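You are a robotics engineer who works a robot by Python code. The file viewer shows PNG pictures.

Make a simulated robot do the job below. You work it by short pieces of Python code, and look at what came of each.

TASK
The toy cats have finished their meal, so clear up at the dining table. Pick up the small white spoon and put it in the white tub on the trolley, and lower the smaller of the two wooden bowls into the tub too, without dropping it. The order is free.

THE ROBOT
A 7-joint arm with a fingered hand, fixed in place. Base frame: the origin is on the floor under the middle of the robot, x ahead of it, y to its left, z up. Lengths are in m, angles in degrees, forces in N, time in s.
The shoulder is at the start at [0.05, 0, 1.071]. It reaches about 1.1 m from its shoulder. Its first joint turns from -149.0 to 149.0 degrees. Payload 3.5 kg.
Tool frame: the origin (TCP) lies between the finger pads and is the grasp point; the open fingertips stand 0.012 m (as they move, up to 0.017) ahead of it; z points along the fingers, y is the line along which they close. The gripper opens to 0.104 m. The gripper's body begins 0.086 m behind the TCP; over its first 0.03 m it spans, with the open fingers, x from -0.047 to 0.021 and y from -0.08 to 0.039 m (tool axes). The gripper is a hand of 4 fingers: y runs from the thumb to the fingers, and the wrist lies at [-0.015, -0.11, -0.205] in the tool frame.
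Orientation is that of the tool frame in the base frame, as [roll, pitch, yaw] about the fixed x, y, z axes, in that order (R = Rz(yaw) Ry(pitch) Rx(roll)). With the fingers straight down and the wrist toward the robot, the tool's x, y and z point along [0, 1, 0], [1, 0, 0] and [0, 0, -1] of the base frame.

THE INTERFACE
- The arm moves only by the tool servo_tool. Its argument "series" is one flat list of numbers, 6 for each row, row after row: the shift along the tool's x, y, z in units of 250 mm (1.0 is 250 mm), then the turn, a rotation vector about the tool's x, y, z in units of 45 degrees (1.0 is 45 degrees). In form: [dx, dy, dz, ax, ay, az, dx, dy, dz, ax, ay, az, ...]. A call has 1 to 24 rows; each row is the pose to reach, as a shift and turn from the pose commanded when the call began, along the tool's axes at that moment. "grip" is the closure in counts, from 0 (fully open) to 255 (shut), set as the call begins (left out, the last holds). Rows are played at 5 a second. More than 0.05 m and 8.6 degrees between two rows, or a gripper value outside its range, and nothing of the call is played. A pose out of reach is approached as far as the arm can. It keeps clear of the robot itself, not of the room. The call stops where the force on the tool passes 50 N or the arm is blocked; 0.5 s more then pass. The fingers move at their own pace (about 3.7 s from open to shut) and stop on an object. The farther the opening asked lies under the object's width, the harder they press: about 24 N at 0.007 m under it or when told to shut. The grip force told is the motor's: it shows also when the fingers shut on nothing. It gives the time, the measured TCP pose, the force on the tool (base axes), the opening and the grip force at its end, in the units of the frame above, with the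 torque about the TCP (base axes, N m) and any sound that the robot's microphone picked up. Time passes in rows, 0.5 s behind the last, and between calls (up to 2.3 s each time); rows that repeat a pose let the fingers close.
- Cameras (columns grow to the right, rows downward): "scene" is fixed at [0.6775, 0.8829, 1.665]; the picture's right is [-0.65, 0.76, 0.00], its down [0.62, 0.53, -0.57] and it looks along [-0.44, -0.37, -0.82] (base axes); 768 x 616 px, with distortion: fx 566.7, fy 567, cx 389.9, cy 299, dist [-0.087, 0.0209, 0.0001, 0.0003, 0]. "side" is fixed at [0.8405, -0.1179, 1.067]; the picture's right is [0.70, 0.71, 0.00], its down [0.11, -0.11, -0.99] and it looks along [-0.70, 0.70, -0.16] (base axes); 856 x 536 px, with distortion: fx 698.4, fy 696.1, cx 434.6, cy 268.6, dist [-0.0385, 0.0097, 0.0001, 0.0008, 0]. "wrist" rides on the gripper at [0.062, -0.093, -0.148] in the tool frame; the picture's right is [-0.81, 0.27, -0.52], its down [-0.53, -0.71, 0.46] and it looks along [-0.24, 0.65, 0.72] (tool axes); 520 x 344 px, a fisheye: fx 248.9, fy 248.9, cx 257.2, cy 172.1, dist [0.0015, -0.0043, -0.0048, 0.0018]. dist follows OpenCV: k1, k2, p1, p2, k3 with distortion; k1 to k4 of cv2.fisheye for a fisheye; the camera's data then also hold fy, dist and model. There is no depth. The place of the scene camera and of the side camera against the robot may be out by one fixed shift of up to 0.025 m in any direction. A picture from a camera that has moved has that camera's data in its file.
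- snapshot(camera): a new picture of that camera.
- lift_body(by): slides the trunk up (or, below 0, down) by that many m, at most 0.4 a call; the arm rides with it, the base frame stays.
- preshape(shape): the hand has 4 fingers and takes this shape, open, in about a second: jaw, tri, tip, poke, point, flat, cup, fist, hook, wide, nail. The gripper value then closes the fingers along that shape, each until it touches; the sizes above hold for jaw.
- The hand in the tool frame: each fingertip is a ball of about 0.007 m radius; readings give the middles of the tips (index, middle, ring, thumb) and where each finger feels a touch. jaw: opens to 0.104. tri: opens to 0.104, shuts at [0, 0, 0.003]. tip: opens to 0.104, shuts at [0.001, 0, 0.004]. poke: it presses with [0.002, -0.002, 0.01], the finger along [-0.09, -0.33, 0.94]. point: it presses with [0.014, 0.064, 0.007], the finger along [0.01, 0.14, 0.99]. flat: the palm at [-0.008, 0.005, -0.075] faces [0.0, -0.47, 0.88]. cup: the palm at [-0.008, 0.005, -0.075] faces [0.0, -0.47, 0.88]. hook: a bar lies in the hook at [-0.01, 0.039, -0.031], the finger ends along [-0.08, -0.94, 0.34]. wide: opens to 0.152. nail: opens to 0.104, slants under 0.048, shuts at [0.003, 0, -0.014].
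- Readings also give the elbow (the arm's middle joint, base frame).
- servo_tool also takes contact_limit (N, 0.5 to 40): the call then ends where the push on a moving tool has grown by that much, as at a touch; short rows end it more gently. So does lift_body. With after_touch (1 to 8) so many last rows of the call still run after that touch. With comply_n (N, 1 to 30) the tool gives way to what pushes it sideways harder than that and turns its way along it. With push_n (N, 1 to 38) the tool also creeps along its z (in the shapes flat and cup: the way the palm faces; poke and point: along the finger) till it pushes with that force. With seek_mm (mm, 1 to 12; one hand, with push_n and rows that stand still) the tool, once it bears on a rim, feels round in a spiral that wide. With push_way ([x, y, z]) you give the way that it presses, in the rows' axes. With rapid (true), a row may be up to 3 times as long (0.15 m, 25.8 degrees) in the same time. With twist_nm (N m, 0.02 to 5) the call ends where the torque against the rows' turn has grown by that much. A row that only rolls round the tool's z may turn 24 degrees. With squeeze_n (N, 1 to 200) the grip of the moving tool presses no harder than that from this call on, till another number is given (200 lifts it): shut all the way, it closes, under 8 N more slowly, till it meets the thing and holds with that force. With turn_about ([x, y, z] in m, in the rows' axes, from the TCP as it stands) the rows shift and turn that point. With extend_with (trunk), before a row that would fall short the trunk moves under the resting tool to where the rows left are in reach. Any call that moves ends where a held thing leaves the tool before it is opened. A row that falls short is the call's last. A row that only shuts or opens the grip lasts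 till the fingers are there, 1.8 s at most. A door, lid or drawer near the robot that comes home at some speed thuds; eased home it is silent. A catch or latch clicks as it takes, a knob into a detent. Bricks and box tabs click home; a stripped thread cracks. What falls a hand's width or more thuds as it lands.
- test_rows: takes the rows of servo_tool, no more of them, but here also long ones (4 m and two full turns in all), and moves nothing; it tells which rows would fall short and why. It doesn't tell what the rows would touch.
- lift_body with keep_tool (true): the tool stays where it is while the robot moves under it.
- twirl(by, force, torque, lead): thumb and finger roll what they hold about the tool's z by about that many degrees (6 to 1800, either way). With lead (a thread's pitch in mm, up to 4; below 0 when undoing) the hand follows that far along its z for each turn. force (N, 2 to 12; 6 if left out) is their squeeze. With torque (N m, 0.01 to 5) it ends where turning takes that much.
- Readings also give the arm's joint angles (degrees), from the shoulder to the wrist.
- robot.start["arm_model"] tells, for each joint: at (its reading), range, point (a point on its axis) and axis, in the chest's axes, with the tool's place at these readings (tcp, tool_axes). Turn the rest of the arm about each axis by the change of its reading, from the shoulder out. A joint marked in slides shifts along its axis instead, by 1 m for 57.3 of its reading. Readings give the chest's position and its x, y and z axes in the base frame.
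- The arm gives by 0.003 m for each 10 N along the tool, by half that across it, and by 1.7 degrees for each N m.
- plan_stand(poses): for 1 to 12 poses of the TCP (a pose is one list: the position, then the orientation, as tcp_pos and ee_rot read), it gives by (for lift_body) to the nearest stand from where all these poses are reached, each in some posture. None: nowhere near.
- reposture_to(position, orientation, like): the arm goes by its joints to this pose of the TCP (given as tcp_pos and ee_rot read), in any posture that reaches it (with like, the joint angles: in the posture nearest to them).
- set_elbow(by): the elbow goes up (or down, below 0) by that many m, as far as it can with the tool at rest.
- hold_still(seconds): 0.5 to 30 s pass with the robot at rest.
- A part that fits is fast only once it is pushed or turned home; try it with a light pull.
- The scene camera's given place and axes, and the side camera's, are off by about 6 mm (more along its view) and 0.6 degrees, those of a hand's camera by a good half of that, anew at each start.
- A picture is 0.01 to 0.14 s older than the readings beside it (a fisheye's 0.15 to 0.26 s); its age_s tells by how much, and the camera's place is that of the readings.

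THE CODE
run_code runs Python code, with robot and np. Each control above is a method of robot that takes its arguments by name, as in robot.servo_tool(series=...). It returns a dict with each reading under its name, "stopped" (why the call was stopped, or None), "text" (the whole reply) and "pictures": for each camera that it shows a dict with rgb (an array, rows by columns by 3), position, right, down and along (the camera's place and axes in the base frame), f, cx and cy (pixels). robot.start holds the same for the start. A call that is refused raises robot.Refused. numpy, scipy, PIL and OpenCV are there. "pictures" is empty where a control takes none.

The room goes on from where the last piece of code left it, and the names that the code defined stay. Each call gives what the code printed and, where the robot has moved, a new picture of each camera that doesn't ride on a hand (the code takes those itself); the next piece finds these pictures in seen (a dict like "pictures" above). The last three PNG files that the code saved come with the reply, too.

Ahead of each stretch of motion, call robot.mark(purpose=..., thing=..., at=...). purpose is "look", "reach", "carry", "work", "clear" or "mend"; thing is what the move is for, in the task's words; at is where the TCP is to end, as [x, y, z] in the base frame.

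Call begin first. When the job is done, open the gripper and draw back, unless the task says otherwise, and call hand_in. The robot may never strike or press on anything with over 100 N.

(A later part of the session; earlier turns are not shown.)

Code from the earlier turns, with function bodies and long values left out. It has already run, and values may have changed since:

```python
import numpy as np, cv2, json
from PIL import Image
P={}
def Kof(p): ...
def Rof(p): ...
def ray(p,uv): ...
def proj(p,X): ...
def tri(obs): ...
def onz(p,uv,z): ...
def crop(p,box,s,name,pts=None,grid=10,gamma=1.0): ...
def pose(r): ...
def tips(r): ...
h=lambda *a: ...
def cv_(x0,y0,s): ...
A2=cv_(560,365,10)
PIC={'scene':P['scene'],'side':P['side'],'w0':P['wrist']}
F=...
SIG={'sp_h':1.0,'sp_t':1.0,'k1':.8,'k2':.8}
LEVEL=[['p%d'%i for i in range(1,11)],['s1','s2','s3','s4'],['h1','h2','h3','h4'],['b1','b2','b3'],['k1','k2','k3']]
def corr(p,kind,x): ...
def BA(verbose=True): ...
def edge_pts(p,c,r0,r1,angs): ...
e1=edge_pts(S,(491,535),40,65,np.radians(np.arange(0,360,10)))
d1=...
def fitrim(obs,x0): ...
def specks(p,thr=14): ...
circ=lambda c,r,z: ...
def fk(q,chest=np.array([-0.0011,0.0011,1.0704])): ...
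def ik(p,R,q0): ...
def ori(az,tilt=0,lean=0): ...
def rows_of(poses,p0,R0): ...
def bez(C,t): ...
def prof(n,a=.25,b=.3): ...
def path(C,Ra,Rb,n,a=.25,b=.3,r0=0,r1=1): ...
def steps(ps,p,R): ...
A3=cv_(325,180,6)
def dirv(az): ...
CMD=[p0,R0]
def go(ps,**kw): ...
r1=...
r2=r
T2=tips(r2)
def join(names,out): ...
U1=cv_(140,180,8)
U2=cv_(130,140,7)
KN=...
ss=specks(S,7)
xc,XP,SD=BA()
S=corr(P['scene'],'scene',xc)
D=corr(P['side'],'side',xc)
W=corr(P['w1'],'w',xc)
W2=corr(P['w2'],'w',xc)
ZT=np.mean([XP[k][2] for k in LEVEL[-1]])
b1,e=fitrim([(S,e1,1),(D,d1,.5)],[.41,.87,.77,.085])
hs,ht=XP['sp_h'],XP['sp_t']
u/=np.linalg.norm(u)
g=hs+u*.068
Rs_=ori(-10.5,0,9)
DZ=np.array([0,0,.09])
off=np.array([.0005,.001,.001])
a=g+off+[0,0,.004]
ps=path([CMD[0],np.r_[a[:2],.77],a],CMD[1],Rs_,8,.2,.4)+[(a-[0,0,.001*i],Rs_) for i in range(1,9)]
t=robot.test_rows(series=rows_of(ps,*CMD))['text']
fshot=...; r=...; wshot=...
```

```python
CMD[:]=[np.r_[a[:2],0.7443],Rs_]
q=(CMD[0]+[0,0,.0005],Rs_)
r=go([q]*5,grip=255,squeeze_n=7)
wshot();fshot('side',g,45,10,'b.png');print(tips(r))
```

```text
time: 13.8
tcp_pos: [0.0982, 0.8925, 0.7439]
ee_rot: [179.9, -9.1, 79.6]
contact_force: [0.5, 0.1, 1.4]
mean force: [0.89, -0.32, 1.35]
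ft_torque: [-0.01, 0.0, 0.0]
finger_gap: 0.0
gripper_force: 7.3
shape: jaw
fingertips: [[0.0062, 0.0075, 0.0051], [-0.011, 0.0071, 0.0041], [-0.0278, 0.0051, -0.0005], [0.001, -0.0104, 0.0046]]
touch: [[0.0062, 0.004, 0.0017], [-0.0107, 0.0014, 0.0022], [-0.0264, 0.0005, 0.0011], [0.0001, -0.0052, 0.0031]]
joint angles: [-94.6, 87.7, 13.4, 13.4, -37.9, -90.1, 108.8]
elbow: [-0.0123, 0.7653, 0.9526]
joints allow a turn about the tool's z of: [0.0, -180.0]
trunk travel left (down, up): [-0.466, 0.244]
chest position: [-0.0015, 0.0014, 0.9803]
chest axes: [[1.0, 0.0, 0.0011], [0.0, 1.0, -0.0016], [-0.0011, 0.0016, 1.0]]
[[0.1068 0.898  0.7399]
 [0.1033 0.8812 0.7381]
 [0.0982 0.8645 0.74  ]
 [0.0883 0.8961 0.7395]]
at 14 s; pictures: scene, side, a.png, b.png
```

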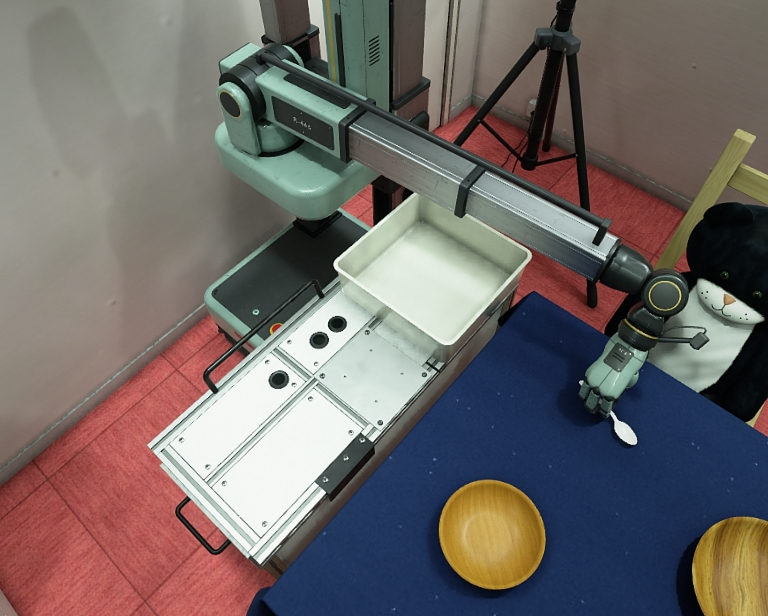

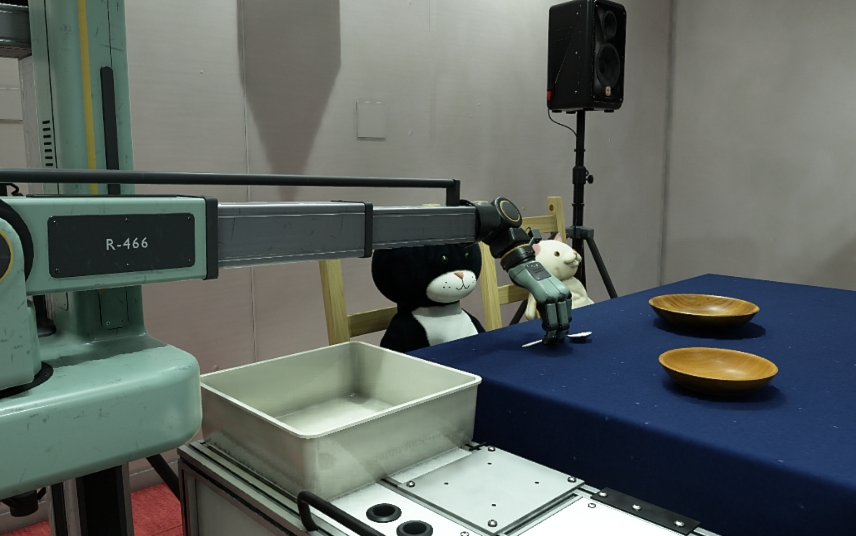

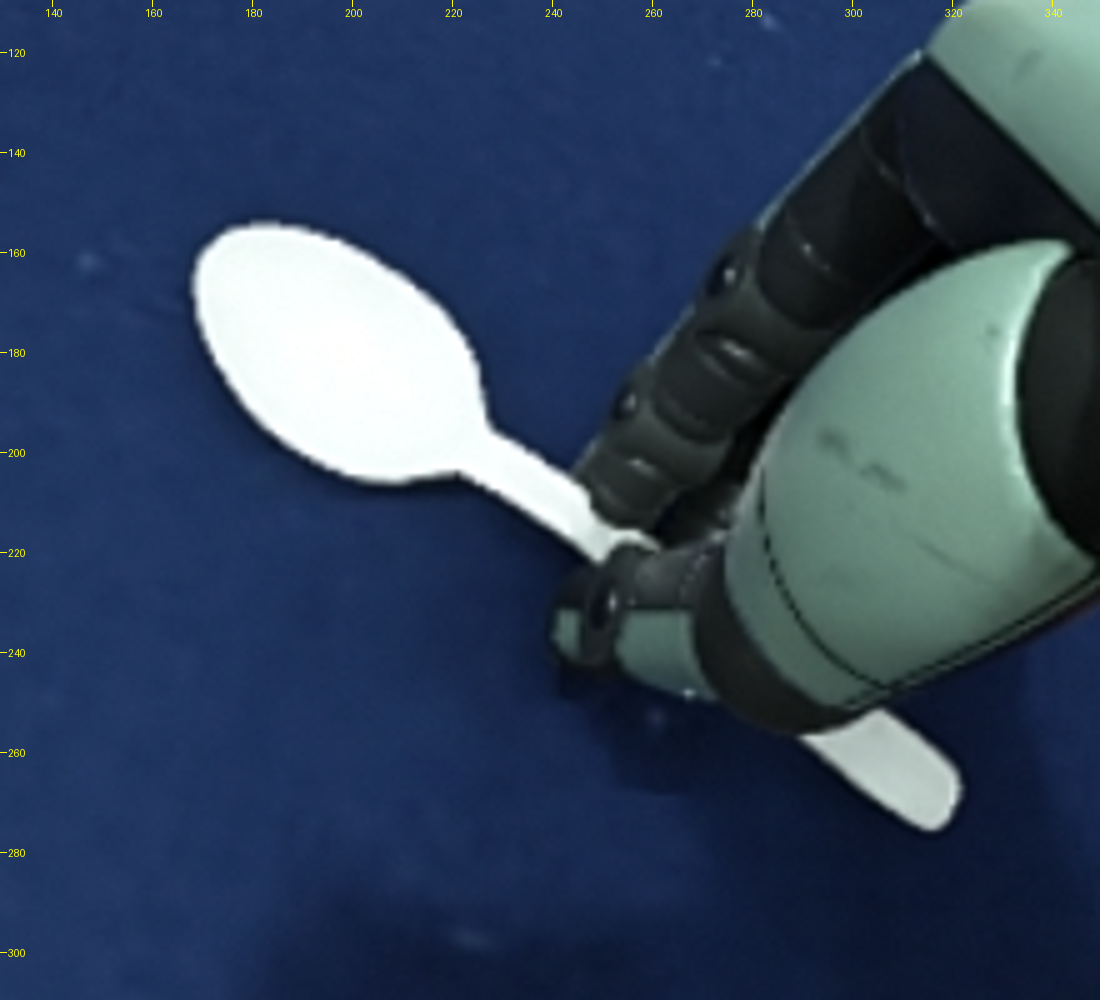

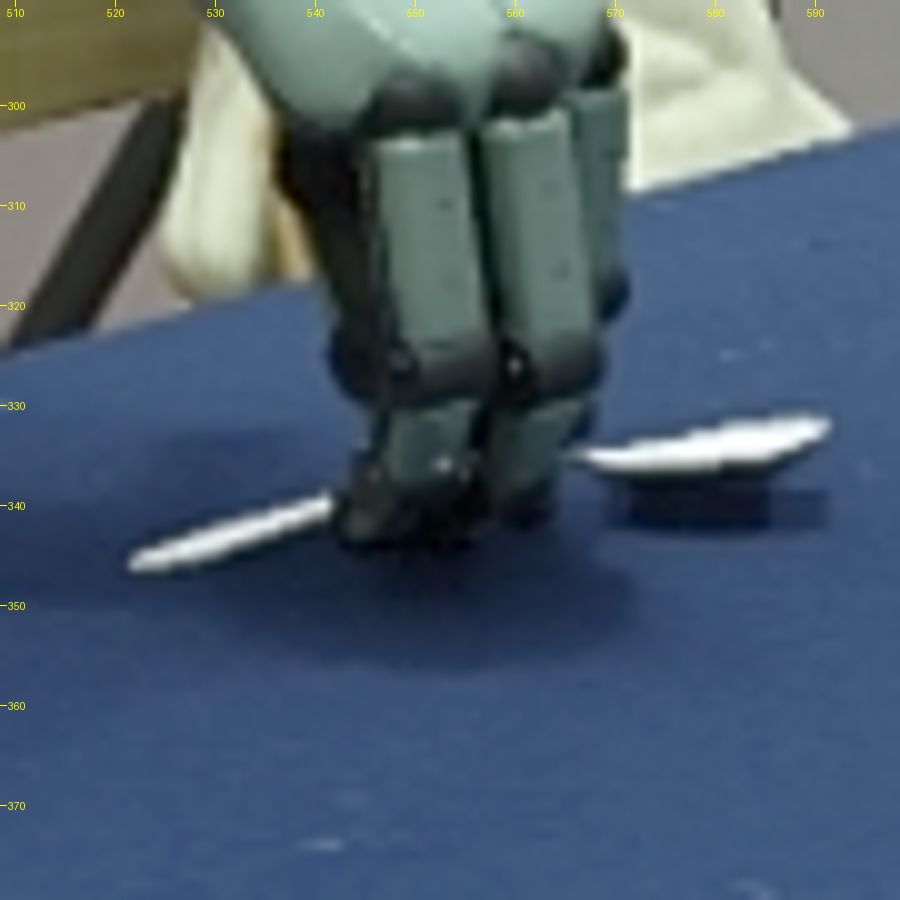

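```python
sp_place=np.array([-0.02,0.385,0.674])
robot.mark(purpose='carry',thing='small white spoon',at=[float(v) for v in sp_place])
c0=CMD[0].copy()
r=go([(c0+[0,-y,z],Rs_) for y,z in((0,.004),(0,.011),(.001,.019),(.002,.028),(.004,.035))])
w=wshot();fshot('side',CMD[0],55,9,'b.png');fshot('scene',CMD[0],55,9,'c.png');r3=r
```

```text
time: 15.4
tcp_pos: [0.0972, 0.8879, 0.7798]
ee_rot: [-180.0, -9.2, 79.6]
contact_force: [0.1, 0.3, 1.1]
ft_torque: [-0.01, 0.0, 0.0]
finger_gap: 0.0
gripper_force: 7.0
shape: jaw
fingertips: [[0.0059, 0.0068, 0.0049], [-0.011, 0.0071, 0.0041], [-0.0278, 0.0051, -0.0005], [0.001, -0.0104, 0.0046]]
touch: [[0.006, 0.0044, 0.0007], [-0.0109, 0.0023, 0.003], [-0.0264, -0.0007, 0.0014], [0.0009, -0.0052, 0.0015]]
joint angles: [-94.6, 90.0, 13.3, 13.3, -37.9, -91.9, 107.5]
elbow: [-0.0095, 0.7597, 0.9815]
joints allow a turn about the tool's z of: [0.0, -180.0]
trunk travel left (down, up): [-0.466, 0.244]
chest position: [-0.0015, 0.0015, 0.9803]
chest axes: [[1.0, 0.0, 0.0011], [0.0, 1.0, -0.0017], [-0.0011, 0.0017, 1.0]]
at 15 s; pictures: scene, side, a.png, b.png, c.png
```

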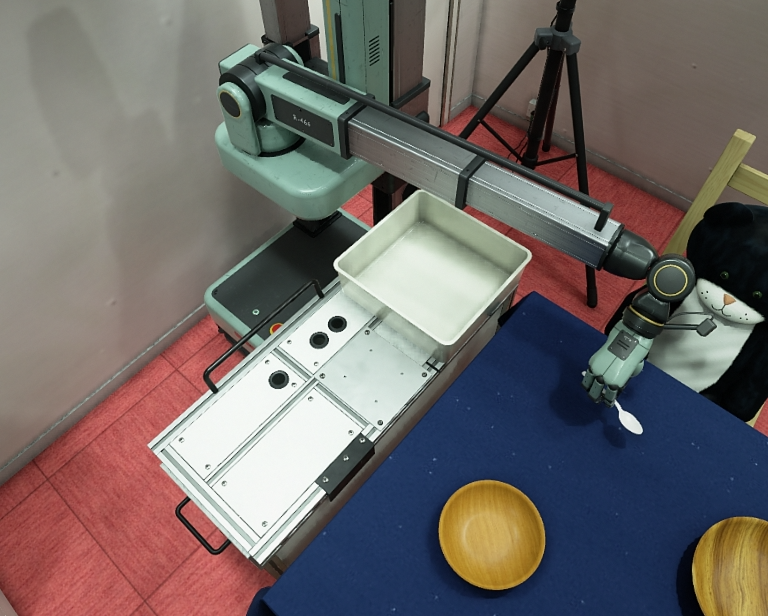

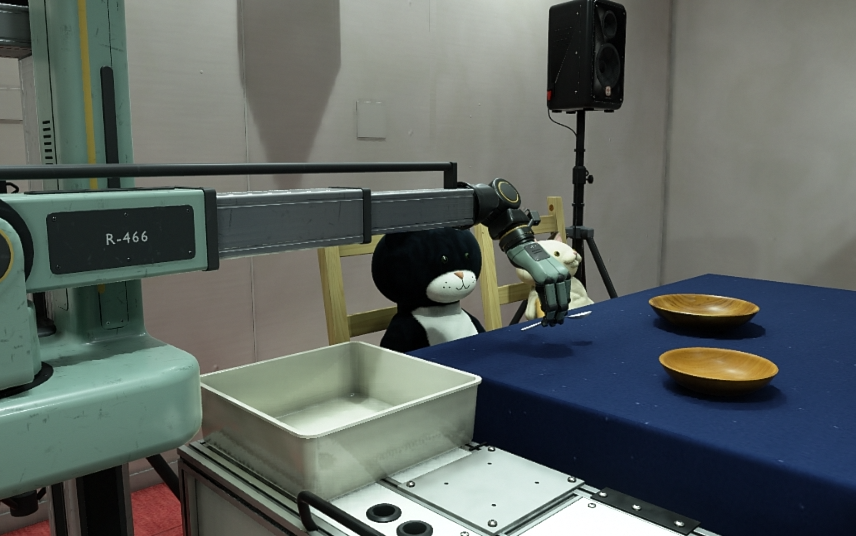

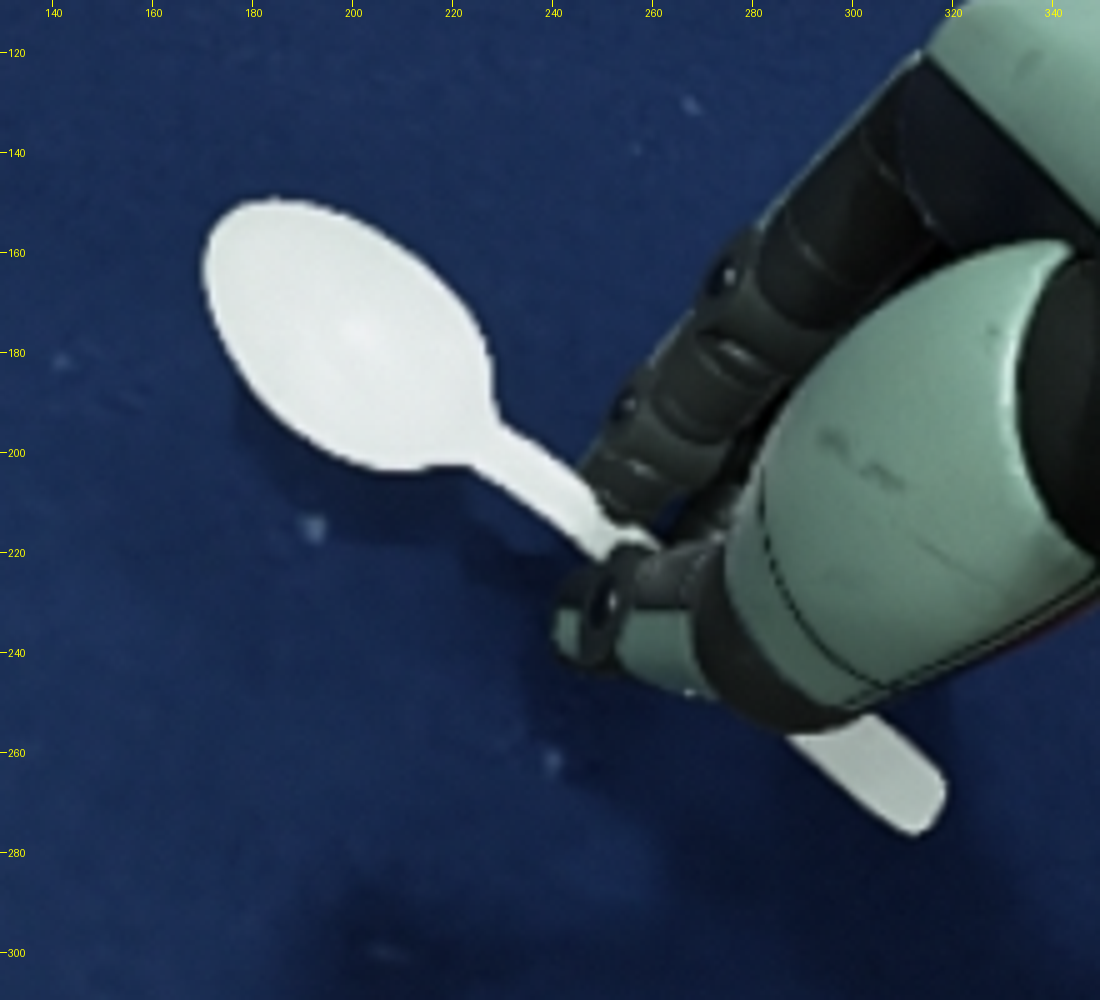

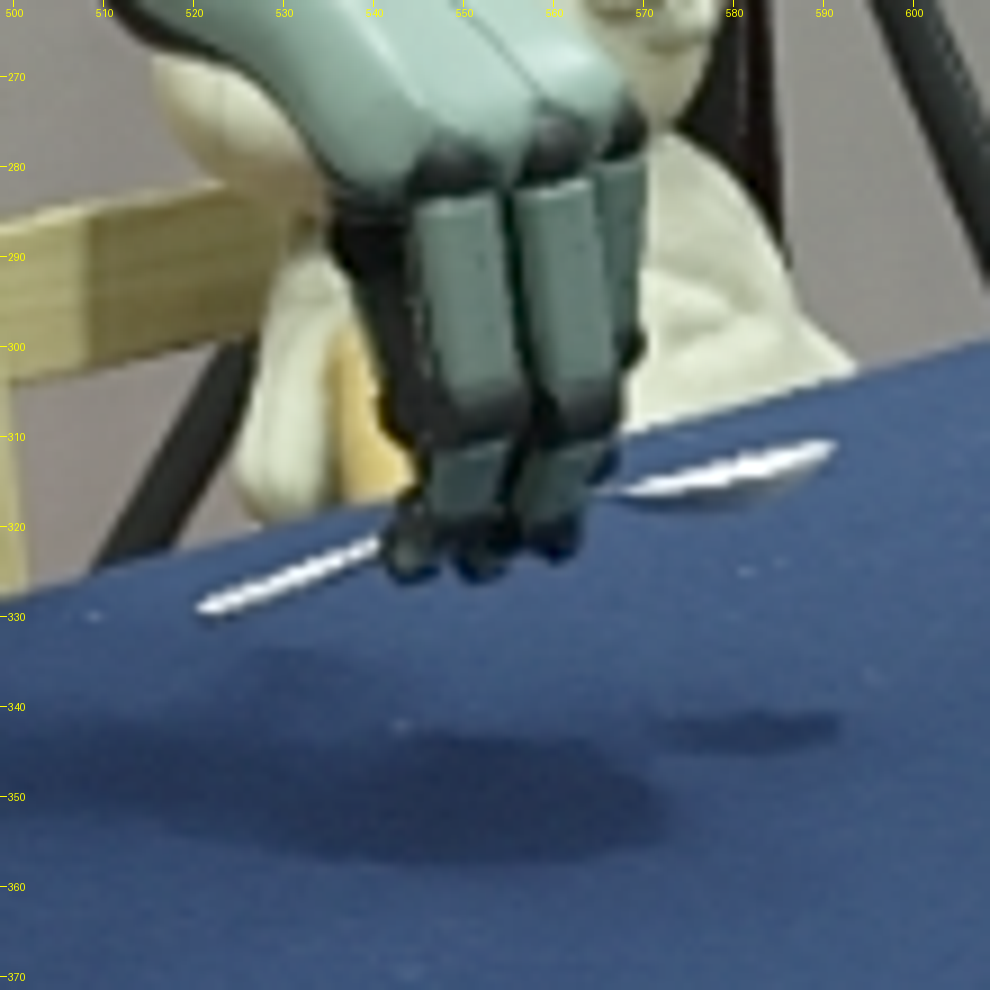

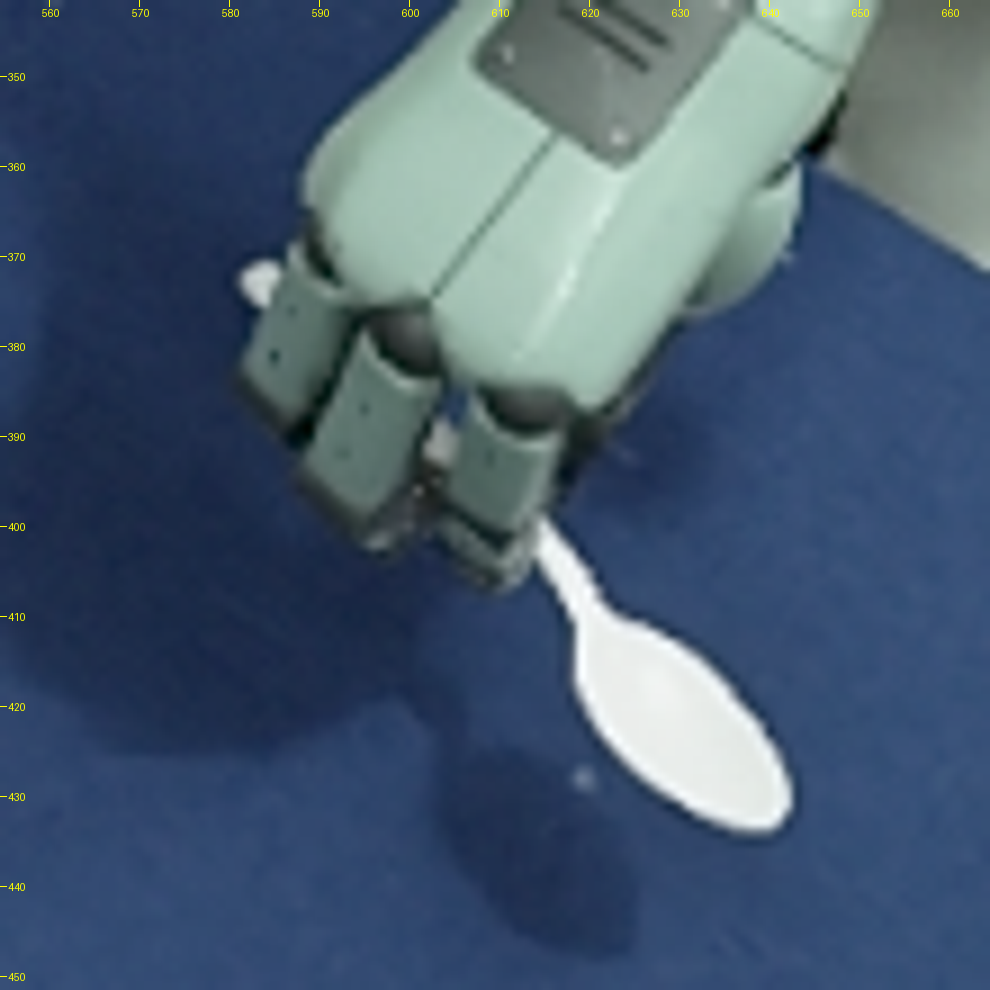

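```python
sp_place=np.array([-0.018,0.377,0.674]);Rp=ori(-84,0,8)
c0=CMD[0].copy()
ps_sp=path([c0,[.09,.84,.83],[0,.42,.85],[-.018,.377,.80],sp_place+[0,0,.016]],CMD[1],Rp,22,.25,.4,0.03,.88)
print(steps(ps_sp,*CMD))
for p_,R_ in ps_sp: print(p_,ik(p_+DZ,R_,np.array([-90,85,5,5,-10,-100,140])).round(1))
print(robot.test_rows(series=rows_of(ps_sp+[(sp_place-[0,0,.008],Rp)],*CMD))['text'])
for az,tilt,c in[(-15,45,(-.012,.49)),(-25,45,(-.012,.49)),(-15,52,(-.012,.49))]:
    R=ori(az,tilt);e_=np.r_[c,.683]+dirv(az)*.07
    ps=path([c0,e_+[0,0,.12]],CMD[1],R,12)+[(e_+[0,0,z],R) for z in(.09,.06,.03,0,-.01)]+[(e_-R[:,2]*.025,R),(e_-R[:,2]*.025+[0,0,.1],R)]
    print(az,tilt,[round(float(ik(q[0]+DZ,q[1],np.array([-85,65,1,1,0,-70,140]))[2]),2) for q in ps[-8:]]);print(robot.test_rows(series=rows_of(ps,*CMD))['text'].split('\n')[0])
```

```text
(np.float64(0.03585082549446618), np.float64(5.1403514482435995))
[0.0969 0.886  0.7831] [-94.6  90.1  13.3  13.3 -37.9 -92.2 107.3]
[0.0946 0.8731 0.7901] [-94.9  90.6  12.9  12.9 -37.9 -92.9 107.4]
[0.0903 0.8513 0.7977] [-95.3  91.1  12.5  12.5 -37.7 -95.7 110.1]
[0.0845 0.8226 0.8047] [-95.9  91.7  12.   12.  -37.3 -99.1 113.7]
[0.0776 0.7894 0.8106] [ -96.6   92.1   11.3   11.3  -36.7 -102.9  118. ]
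[0.0703 0.7546 0.8152] [ -97.3   92.6   10.7   10.7  -35.7 -106.7  122.5]
[0.0628 0.7197 0.8186] [ -98.    92.9   10.    10.   -34.4 -110.4  127.3]
[0.0552 0.6847 0.8208] [ -98.6   93.2    9.4    9.4  -32.7 -113.9  132.3]
[0.0475 0.6497 0.822 ] [ -99.2   93.4    8.7    8.7  -30.7 -117.1  137.6]
[0.0397 0.6147 0.8222] [ -99.8   93.5    8.     8.   -28.3 -120.1  143.2]
[0.0318 0.5798 0.8211] [-100.4   93.6    7.3    7.3  -25.5 -122.7  149.2]
[0.0239 0.5449 0.8185] [-101.    93.5    6.6    6.6  -22.3 -125.   155.5]
[0.0159 0.5103 0.8141] [-101.6   93.2    5.8    5.8  -18.6 -126.8  162.2]
[0.0078 0.4761 0.8071] [-102.2   92.7    5.1    5.1  -14.6 -127.9  169.2]
[-0.0001  0.4438  0.7966] [-102.7   91.7    4.4    4.4  -10.3 -128.2  176.3]
[-0.0072  0.4156  0.7815] [-103.1   90.1    3.7    3.7   -6.2 -127.4  183.1]
[-0.0127  0.3946  0.7612] [-103.3   87.9    3.2    3.2   -2.7 -125.6  188.8]
[-0.016   0.3831  0.7385] [-103.9   85.2    3.     3.    -1.9 -123.   190. ]
[-0.0174  0.3786  0.7181] [-104.1   82.9    2.9    2.9   -1.7 -120.6  190.5]
[-0.0179  0.3773  0.7027] [-104.2   81.1    3.     3.    -1.6 -118.9  190.6]
[-0.018   0.377   0.6932] [-104.2   80.1    3.     3.    -1.6 -117.8  190.7]
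[-0.018  0.377  0.69 ] [-104.2   79.7    3.     3.    -1.6 -117.5  190.7]
would fall short: row 5, 6, 7, 8, 9, 10, 11, 12, 13, 14, 15, 16, 17, 18, 19, 20, 21, 22, 23 (row 5: the arm would meet the robot's body; short by 0.038 m and 5.0 degrees; no clear posture reaches the last pose from here; it does with the tool turned by [-3.0, 30.0, 0.0] degrees about the base axes; with extend_with the robot looks for a place from which the rows are in reach)
fingertips at the last pose, as now bent (base frame): [[-0.012, 0.369, 0.662], [-0.029, 0.367, 0.661], [-0.046, 0.367, 0.663], [-0.019, 0.385, 0.663]]
-15 45 [1.35, 1.29, 1.29, 1.35, 1.46, 1.51, 1.34, 1.3]
every row is in reach
-25 45 [0.7, 0.64, 0.64, 0.7, 0.82, 0.87, 0.6, 0.55]
every row is in reach
-15 52 [1.26, 1.22, 1.24, 1.32, 1.45, 1.51, 1.36, 1.24]
every row is in reach
at 15 s; pictures: scene, side
```

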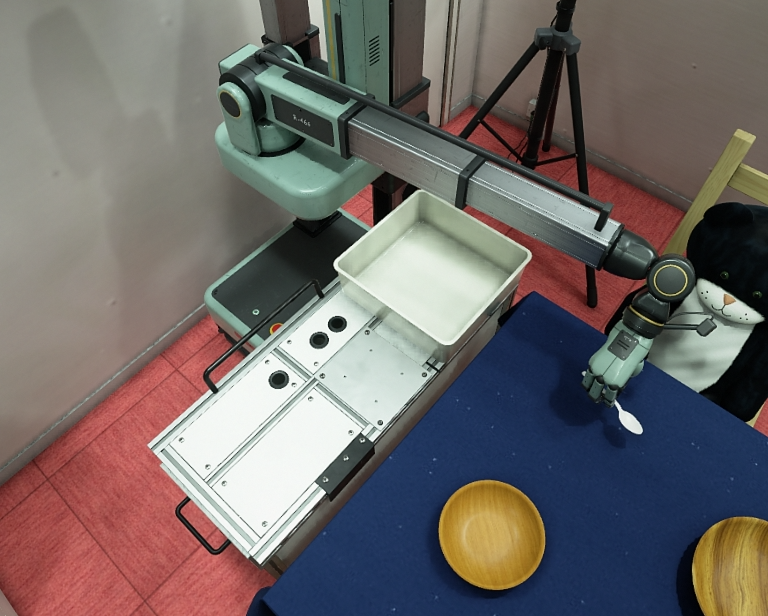

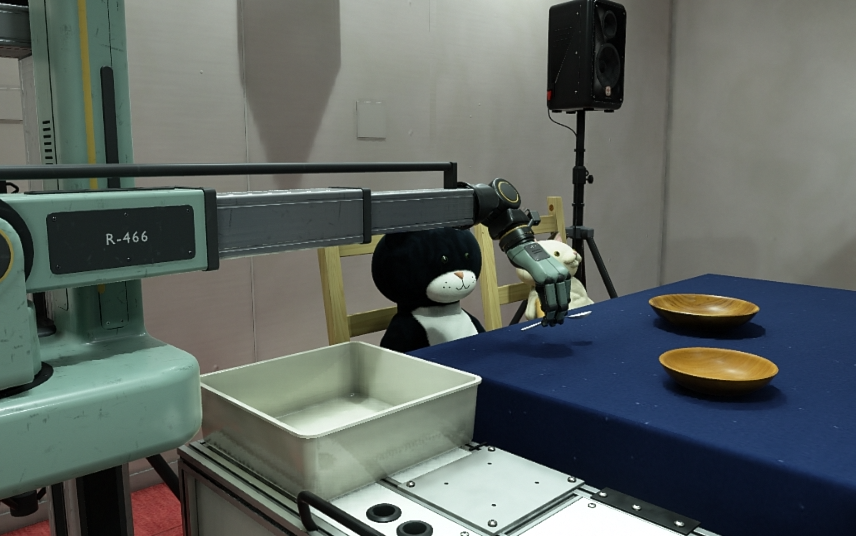

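```python
pp,RR=pose(r2);E1=cv_(550,300,7);E2=lambda x,y:cv_(490,210,7)(x-770,y)
for nme,a_1,b_1 in[('mcp r',(322,495),(1205,480)),('mcp m',(398,567),(1285,455)),('mcp i',(493,615),(1330,440)),('pip r',(268,660),(1262,655)),('pip m',(325,728),(1345,655)),('pip i',(418,745),(1378,615)),('plate',(557,420),(1203,313)),('plate',(442,350),(1110,341))]:
    X,e=tri([(S,E1(*a_1)),(D,E2(*b_1))]);print(nme,RR.T@(X-pp),round(e[0],4))
sp_place=np.array([0.088,0.513,0.674]);Rp=ori(42,6,7.5)
c0=CMD[0].copy()
ps_sp=path([c0,[.095,.83,.815],[.088,.535,.84],[.088,.513,.81],sp_place+[0,0,.016]],CMD[1],Rp,18,.25,.4,0.03,.8)
print(steps(ps_sp,*CMD))
for p_,R_ in ps_sp: print(p_,'tip',p_+R_@[.078,.011,.014],ik(p_+DZ,R_,np.array([-90,85,5,5,-30,-80,100])).round(1))
print(robot.test_rows(series=rows_of(ps_sp+[(sp_place-[0,0,.008],Rp)],*CMD))['text'])
for az,tilt,c in[(0,45,(-.012,.43)),(-5,45,(-.012,.435))]:
    R=ori(az,tilt);e_=np.r_[c,.683]+dirv(az)*.07
    ps=path([c0,e_+[0,0,.12]],CMD[1],R,12)+[(e_+[0,0,z],R) for z in(.09,.06,.03,0,-.01)]+[(e_-R[:,2]*.025,R),(e_-R[:,2]*.025+[0,0,.1],R)]
    print(az,tilt,[round(float(ik(q[0]+DZ,q[1],np.array([-85,65,1,1,0,-70,140]))[2]),2) for q in ps[-8:]]);print(robot.test_rows(series=rows_of(ps,*CMD))['text'].split('\n')[0])
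```

```text
mcp r [-0.0345  0.0339 -0.0833] 0.0003
mcp m [-0.0107  0.0384 -0.0836] 0.0
mcp i [ 0.0112  0.0328 -0.0807] 0.0001
pip r [-0.0311  0.0472 -0.0378] 0.0025
pip m [-0.0105  0.0528 -0.0336] 0.0006
pip i [ 0.009   0.0453 -0.0375] 0.0004
plate [ 0.0004  0.0031 -0.1135] 0.001
plate [-0.03    0.0023 -0.1132] 0.0005
(np.float64(0.03353894392588463), np.float64(5.062707306749538))
[0.0973 0.8847 0.7825] tip [0.1226 0.9606 0.7809] [-94.6  90.1  13.2  13.2 -37.9 -92.2 107.3]
[0.0968 0.8691 0.7886] tip [0.1203 0.9455 0.7868] [-94.7  90.5  12.7  12.7 -37.8 -91.8 106.1]
[0.096  0.8443 0.7955] tip [0.1143 0.9222 0.7932] [-94.7  91.1  11.8  11.8 -37.4 -90.1 102.5]
[0.0951 0.8135 0.8019] tip [0.1069 0.8926 0.7991] [-94.6  91.7  10.7  10.7 -36.7 -87.9  98.2]
[0.0942 0.7804 0.8071] tip [0.099  0.8602 0.8039] [-94.5  92.3   9.5   9.5 -35.7 -85.5  93.5]
[0.0934 0.7471 0.8111] tip [0.0911 0.827  0.8074] [-94.2  92.9   8.3   8.3 -34.4 -83.2  88.8]
[0.0925 0.7137 0.8138] tip [0.0833 0.793  0.8097] [-93.9  93.4   7.2   7.2 -32.9 -80.9  83.9]
[0.0917 0.6802 0.8151] tip [0.0755 0.7584 0.8108] [-93.5  93.9   6.    6.  -31.2 -78.7  78.8]
[0.0909 0.6466 0.8147] tip [0.0678 0.7231 0.8101] [-93.   94.2   4.9   4.9 -29.1 -76.4  73.7]
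[0.0901 0.6132 0.8119] tip [0.0604 0.6874 0.8072] [-92.3  94.3   3.8   3.8 -26.8 -74.1  68.3]
[0.0894 0.5804 0.8052] tip [0.0532 0.6516 0.8005] [-91.5  94.    2.7   2.7 -24.2 -71.6  62.9]
[0.0887 0.5501 0.7921] tip [0.0465 0.6179 0.7873] [-90.5  92.8   1.7   1.7 -21.5 -68.4  57.5]
[0.0882 0.5279 0.7704] tip [0.0422 0.5932 0.7657] [-89.8  90.1   1.    1.  -19.8 -64.8  54.3]
[0.0881 0.5175 0.7447] tip [0.042  0.5828 0.74  ] [-89.8  86.7   0.8   0.8 -20.4 -61.5  55.6]
[0.088  0.514  0.7218] tip [0.042  0.5793 0.717 ] [-89.8  83.6   0.7   0.7 -21.1 -58.6  56.9]
[0.088  0.5132 0.7044] tip [0.042  0.5784 0.6997] [-89.8  81.2   0.8   0.8 -21.6 -56.4  57.9]
[0.088  0.513  0.6937] tip [0.042  0.5783 0.6889] [-89.8  79.8   0.8   0.8 -22.  -55.1  58.6]
[0.088 0.513 0.69 ] tip [0.042  0.5783 0.6852] [-89.8  79.3   0.8   0.8 -22.1 -54.7  58.8]
every row is in reach
fingertips at the last pose, as now bent (base frame): [[0.087, 0.52, 0.661], [0.099, 0.508, 0.66], [0.109, 0.494, 0.662], [0.078, 0.505, 0.663]]
0 45 [0.69, 0.62, 0.62, 0.69, 0.81, 0.86, 0.83, 0.78]
every row is in reach
-5 45 [0.48, 0.42, 0.42, 0.48, 0.61, 0.66, 0.58, 0.53]
every row is in reach
at 15 s; pictures: scene, side
```

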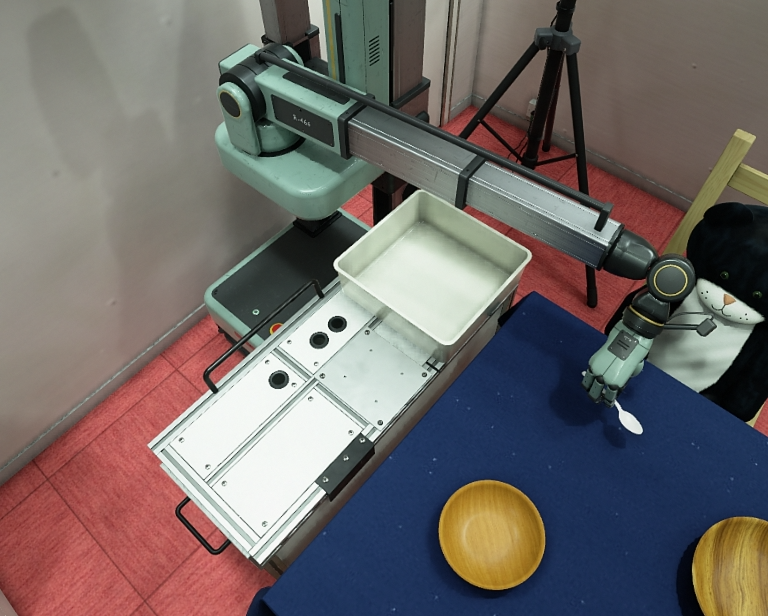

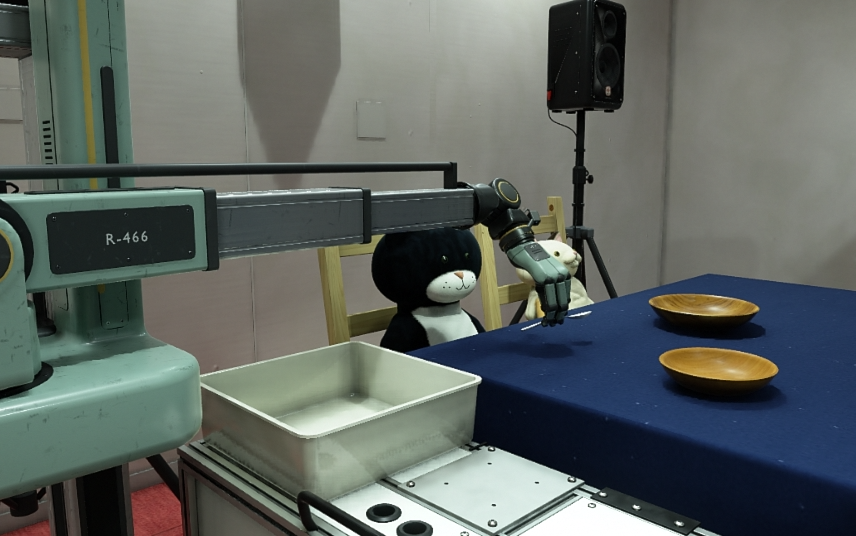

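```python
sp_place=np.array([0.088,0.511,0.674])
ps_sp=path([c0,[.095,.83,.815],[.088,.525,.85],[.088,.509,.835],sp_place+[0,0,.016]],CMD[1],Rp,20,.25,.4,0.03,.8)
t=robot.test_rows(series=rows_of(ps_sp,*CMD))['text'];print(t,steps(ps_sp,*CMD))
if t.startswith('every row'):
    robot.mark(purpose='carry',thing='small white spoon',at=[float(v) for v in sp_place])
    r=go(ps_sp)
    w=wshot(box=(0,0,520,344),s=3);fshot('scene',CMD[0],100,5,'c.png',gamma=1.5)
```

```text
every row is in reach
fingertips at the last pose, as now bent (base frame): [[0.087, 0.518, 0.685], [0.099, 0.506, 0.684], [0.109, 0.492, 0.686], [0.078, 0.503, 0.687]] (np.float64(0.03130025697603839), np.float64(4.557819687295998))
time: 19.9
tcp_pos: [0.0857, 0.5097, 0.6927]
ee_rot: [-173.9, -7.6, 131.9]
contact_force: [-0.2, -0.3, 0.6]
ft_torque: [0.0, -0.01, 0.0]
finger_gap: 0.0
gripper_force: 7.1
shape: jaw
fingertips: [[0.0059, 0.0068, 0.0049], [-0.011, 0.0071, 0.0041], [-0.0278, 0.0051, -0.0005], [0.001, -0.0104, 0.0046]]
touch: [[0.0062, 0.0038, 0.0012], [-0.0107, 0.0019, 0.0016], [-0.0271, 0.0, 0.001], [0.0004, -0.005, 0.0018]]
joint angles: [-89.9, 79.7, 0.7, 0.7, -21.9, -55.1, 58.9]
elbow: [0.0516, 0.3218, 0.923]
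joints allow a turn about the tool's z of: [110.0, -20.0]
trunk travel left (down, up): [-0.466, 0.244]
chest position: [-0.0008, 0.0017, 0.9812]
chest axes: [[1.0, 0.0, 0.0011], [0.0, 1.0, -0.001], [-0.0011, 0.001, 1.0]]
at 20 s; pictures: scene, side, a.png, c.png
```

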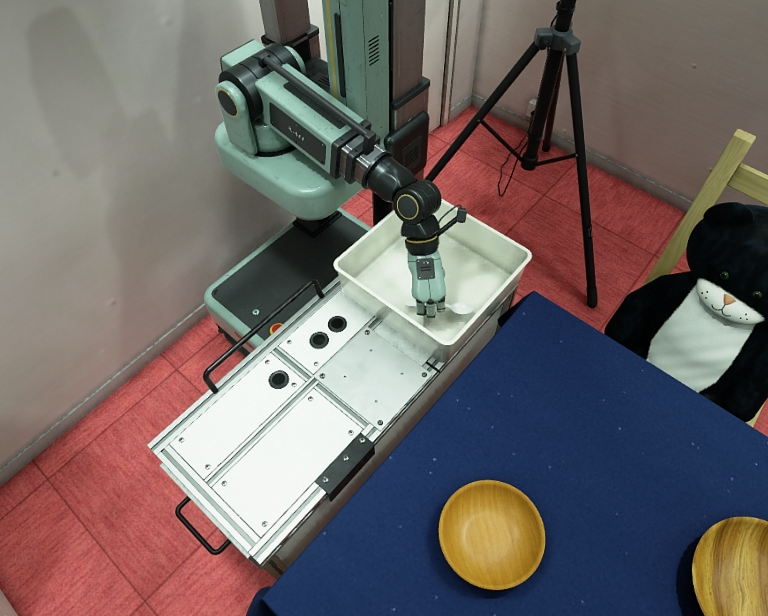

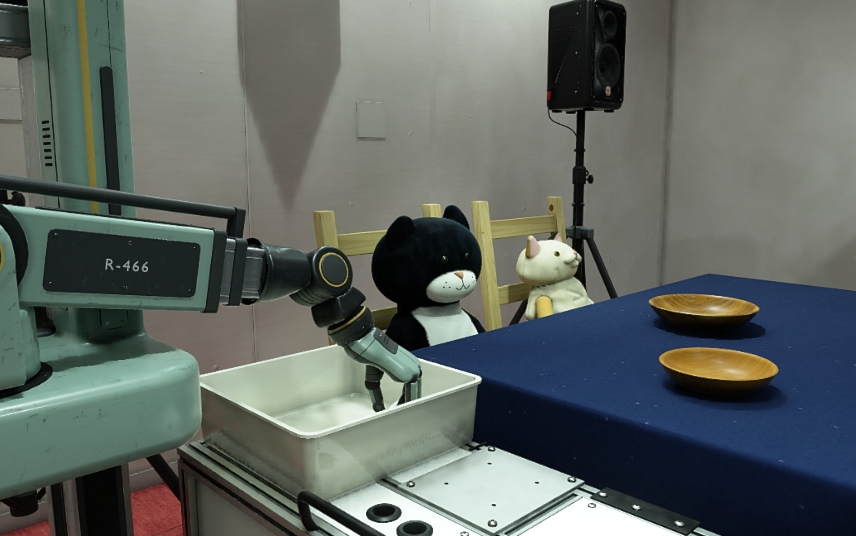

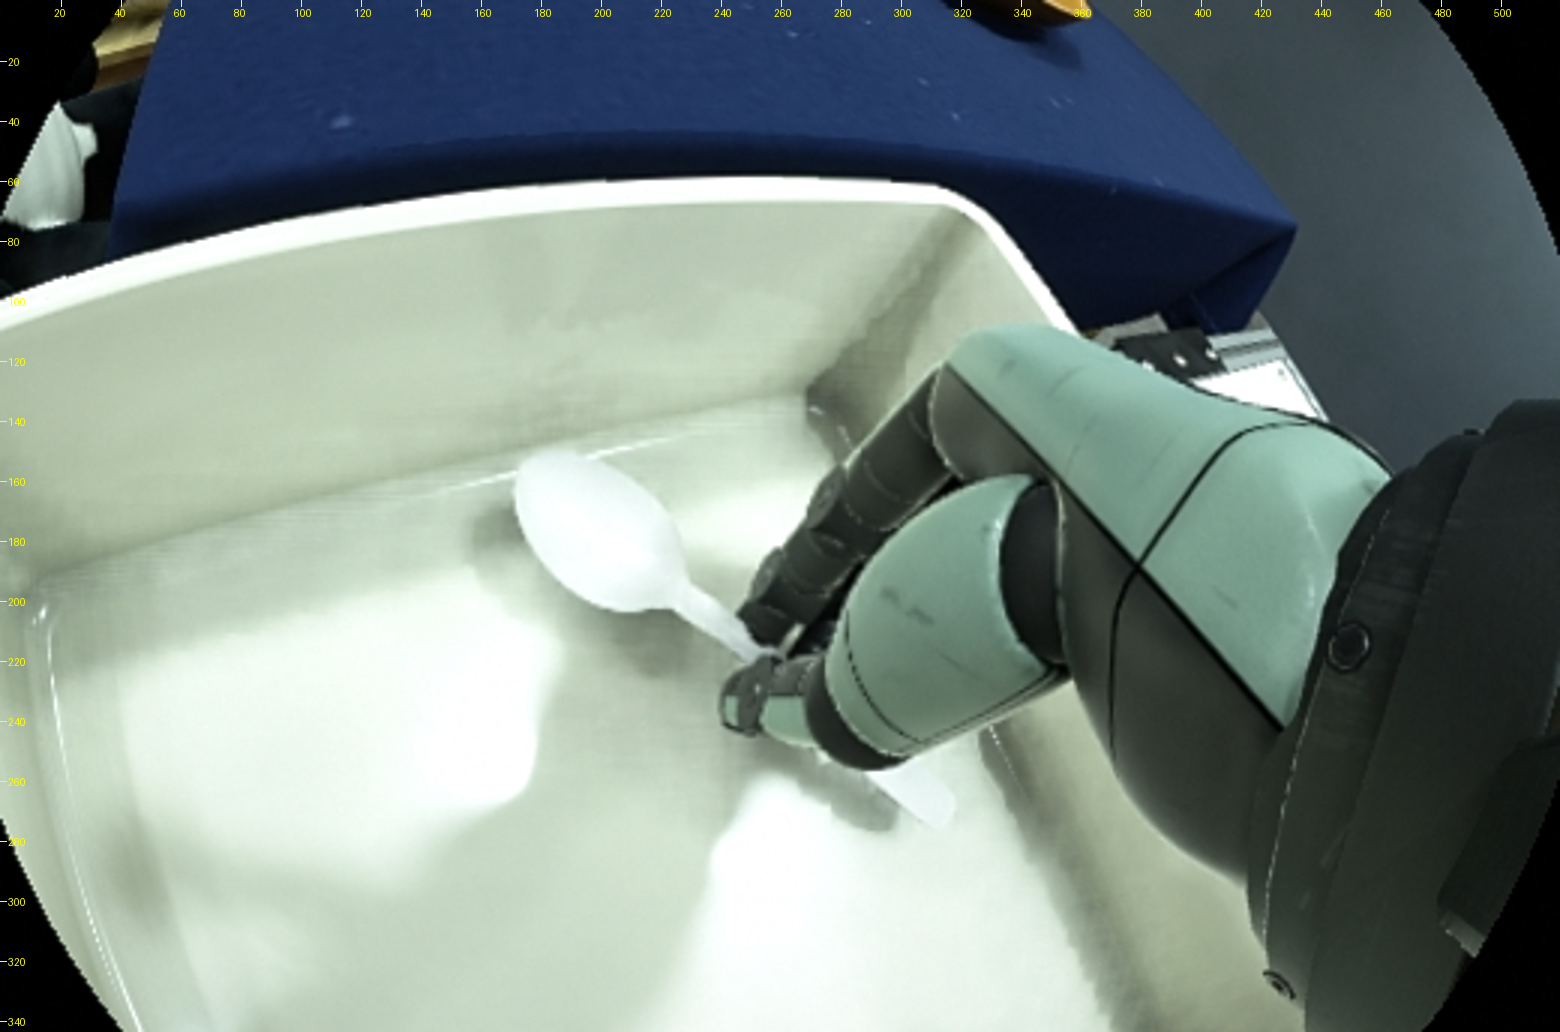

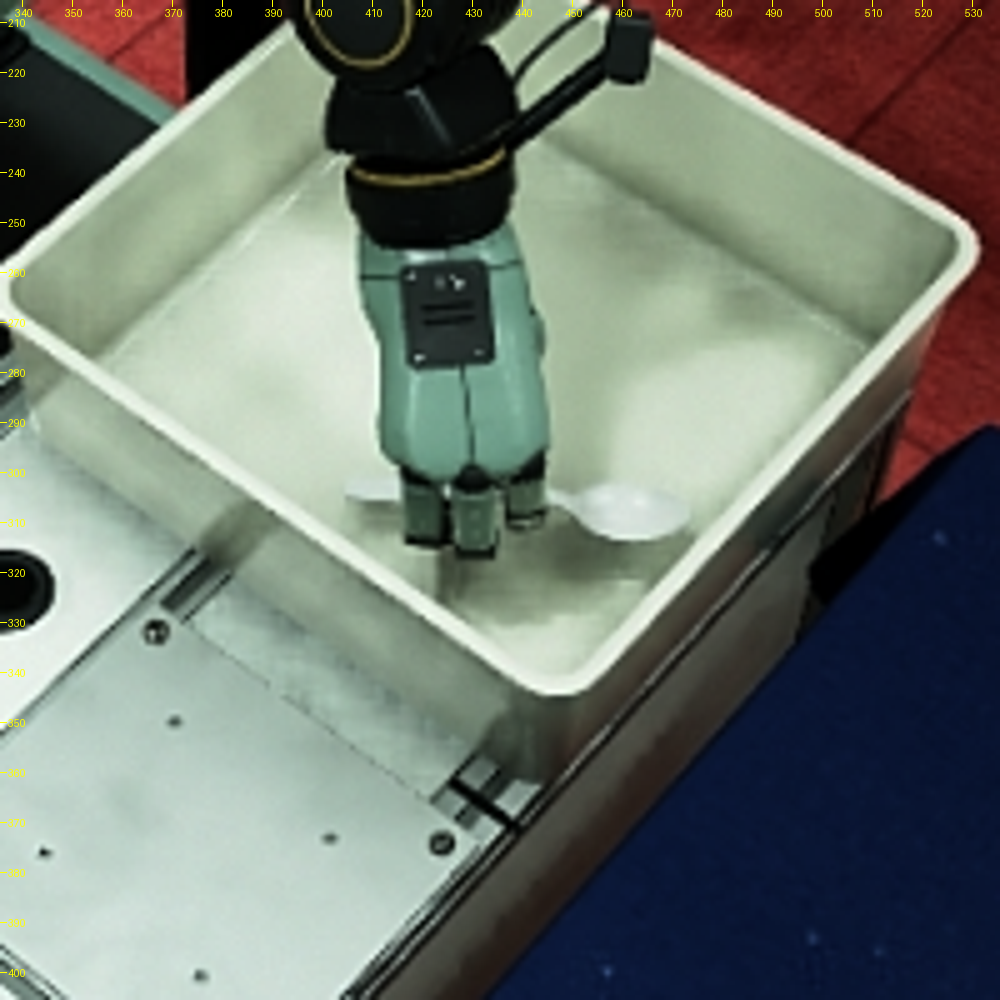

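```python
w_tub=w
c0=CMD[0].copy()
zs=[.003,.007,.010,.012]+[.012+.0013*i for i in range(1,11)]
r=go([(c0-[0,0,z],Rp) for z in zs],contact_limit=1.5)
print(tips(r));w=wshot(gamma=2)
```

```text
time: 22.6
tcp_pos: [0.0869, 0.5093, 0.6722]
ee_rot: [-173.9, -7.5, 131.9]
contact_force: [1.1, 0.1, -0.5]
ft_torque: [-0.02, 0.0, 0.01]
finger_gap: 0.0
gripper_force: 6.8
shape: jaw
fingertips: [[0.0059, 0.0068, 0.0049], [-0.0111, 0.0057, 0.0039], [-0.0278, 0.0051, -0.0005], [0.001, -0.0104, 0.0046]]
touch: [[0.0075, 0.0046, 0.0007], [-0.0118, 0.0011, 0.0044], [-0.0268, -0.0001, 0.0009], [-0.0006, -0.0052, 0.0006]]
joint angles: [-89.9, 77.1, 0.8, 0.8, -22.6, -52.8, 60.1]
elbow: [0.05, 0.3231, 0.9085]
joints allow a turn about the tool's z of: [120.0, -190.0]
trunk travel left (down, up): [-0.466, 0.244]
chest position: [-0.0007, 0.0017, 0.9811]
chest axes: [[1.0, 0.0, 0.0011], [0.0, 1.0, -0.001], [-0.0011, 0.001, 1.0]]
stopped in row 11: the force on the tool changed by as much as was asked; the commanded pose now lies on the row's line, as far along as the tool got
[[0.0872 0.5184 0.6674]
 [0.0978 0.5051 0.6663]
 [0.1091 0.4922 0.6685]
 [0.0779 0.5031 0.6689]]
at 23 s; pictures: scene, side, a.png
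```

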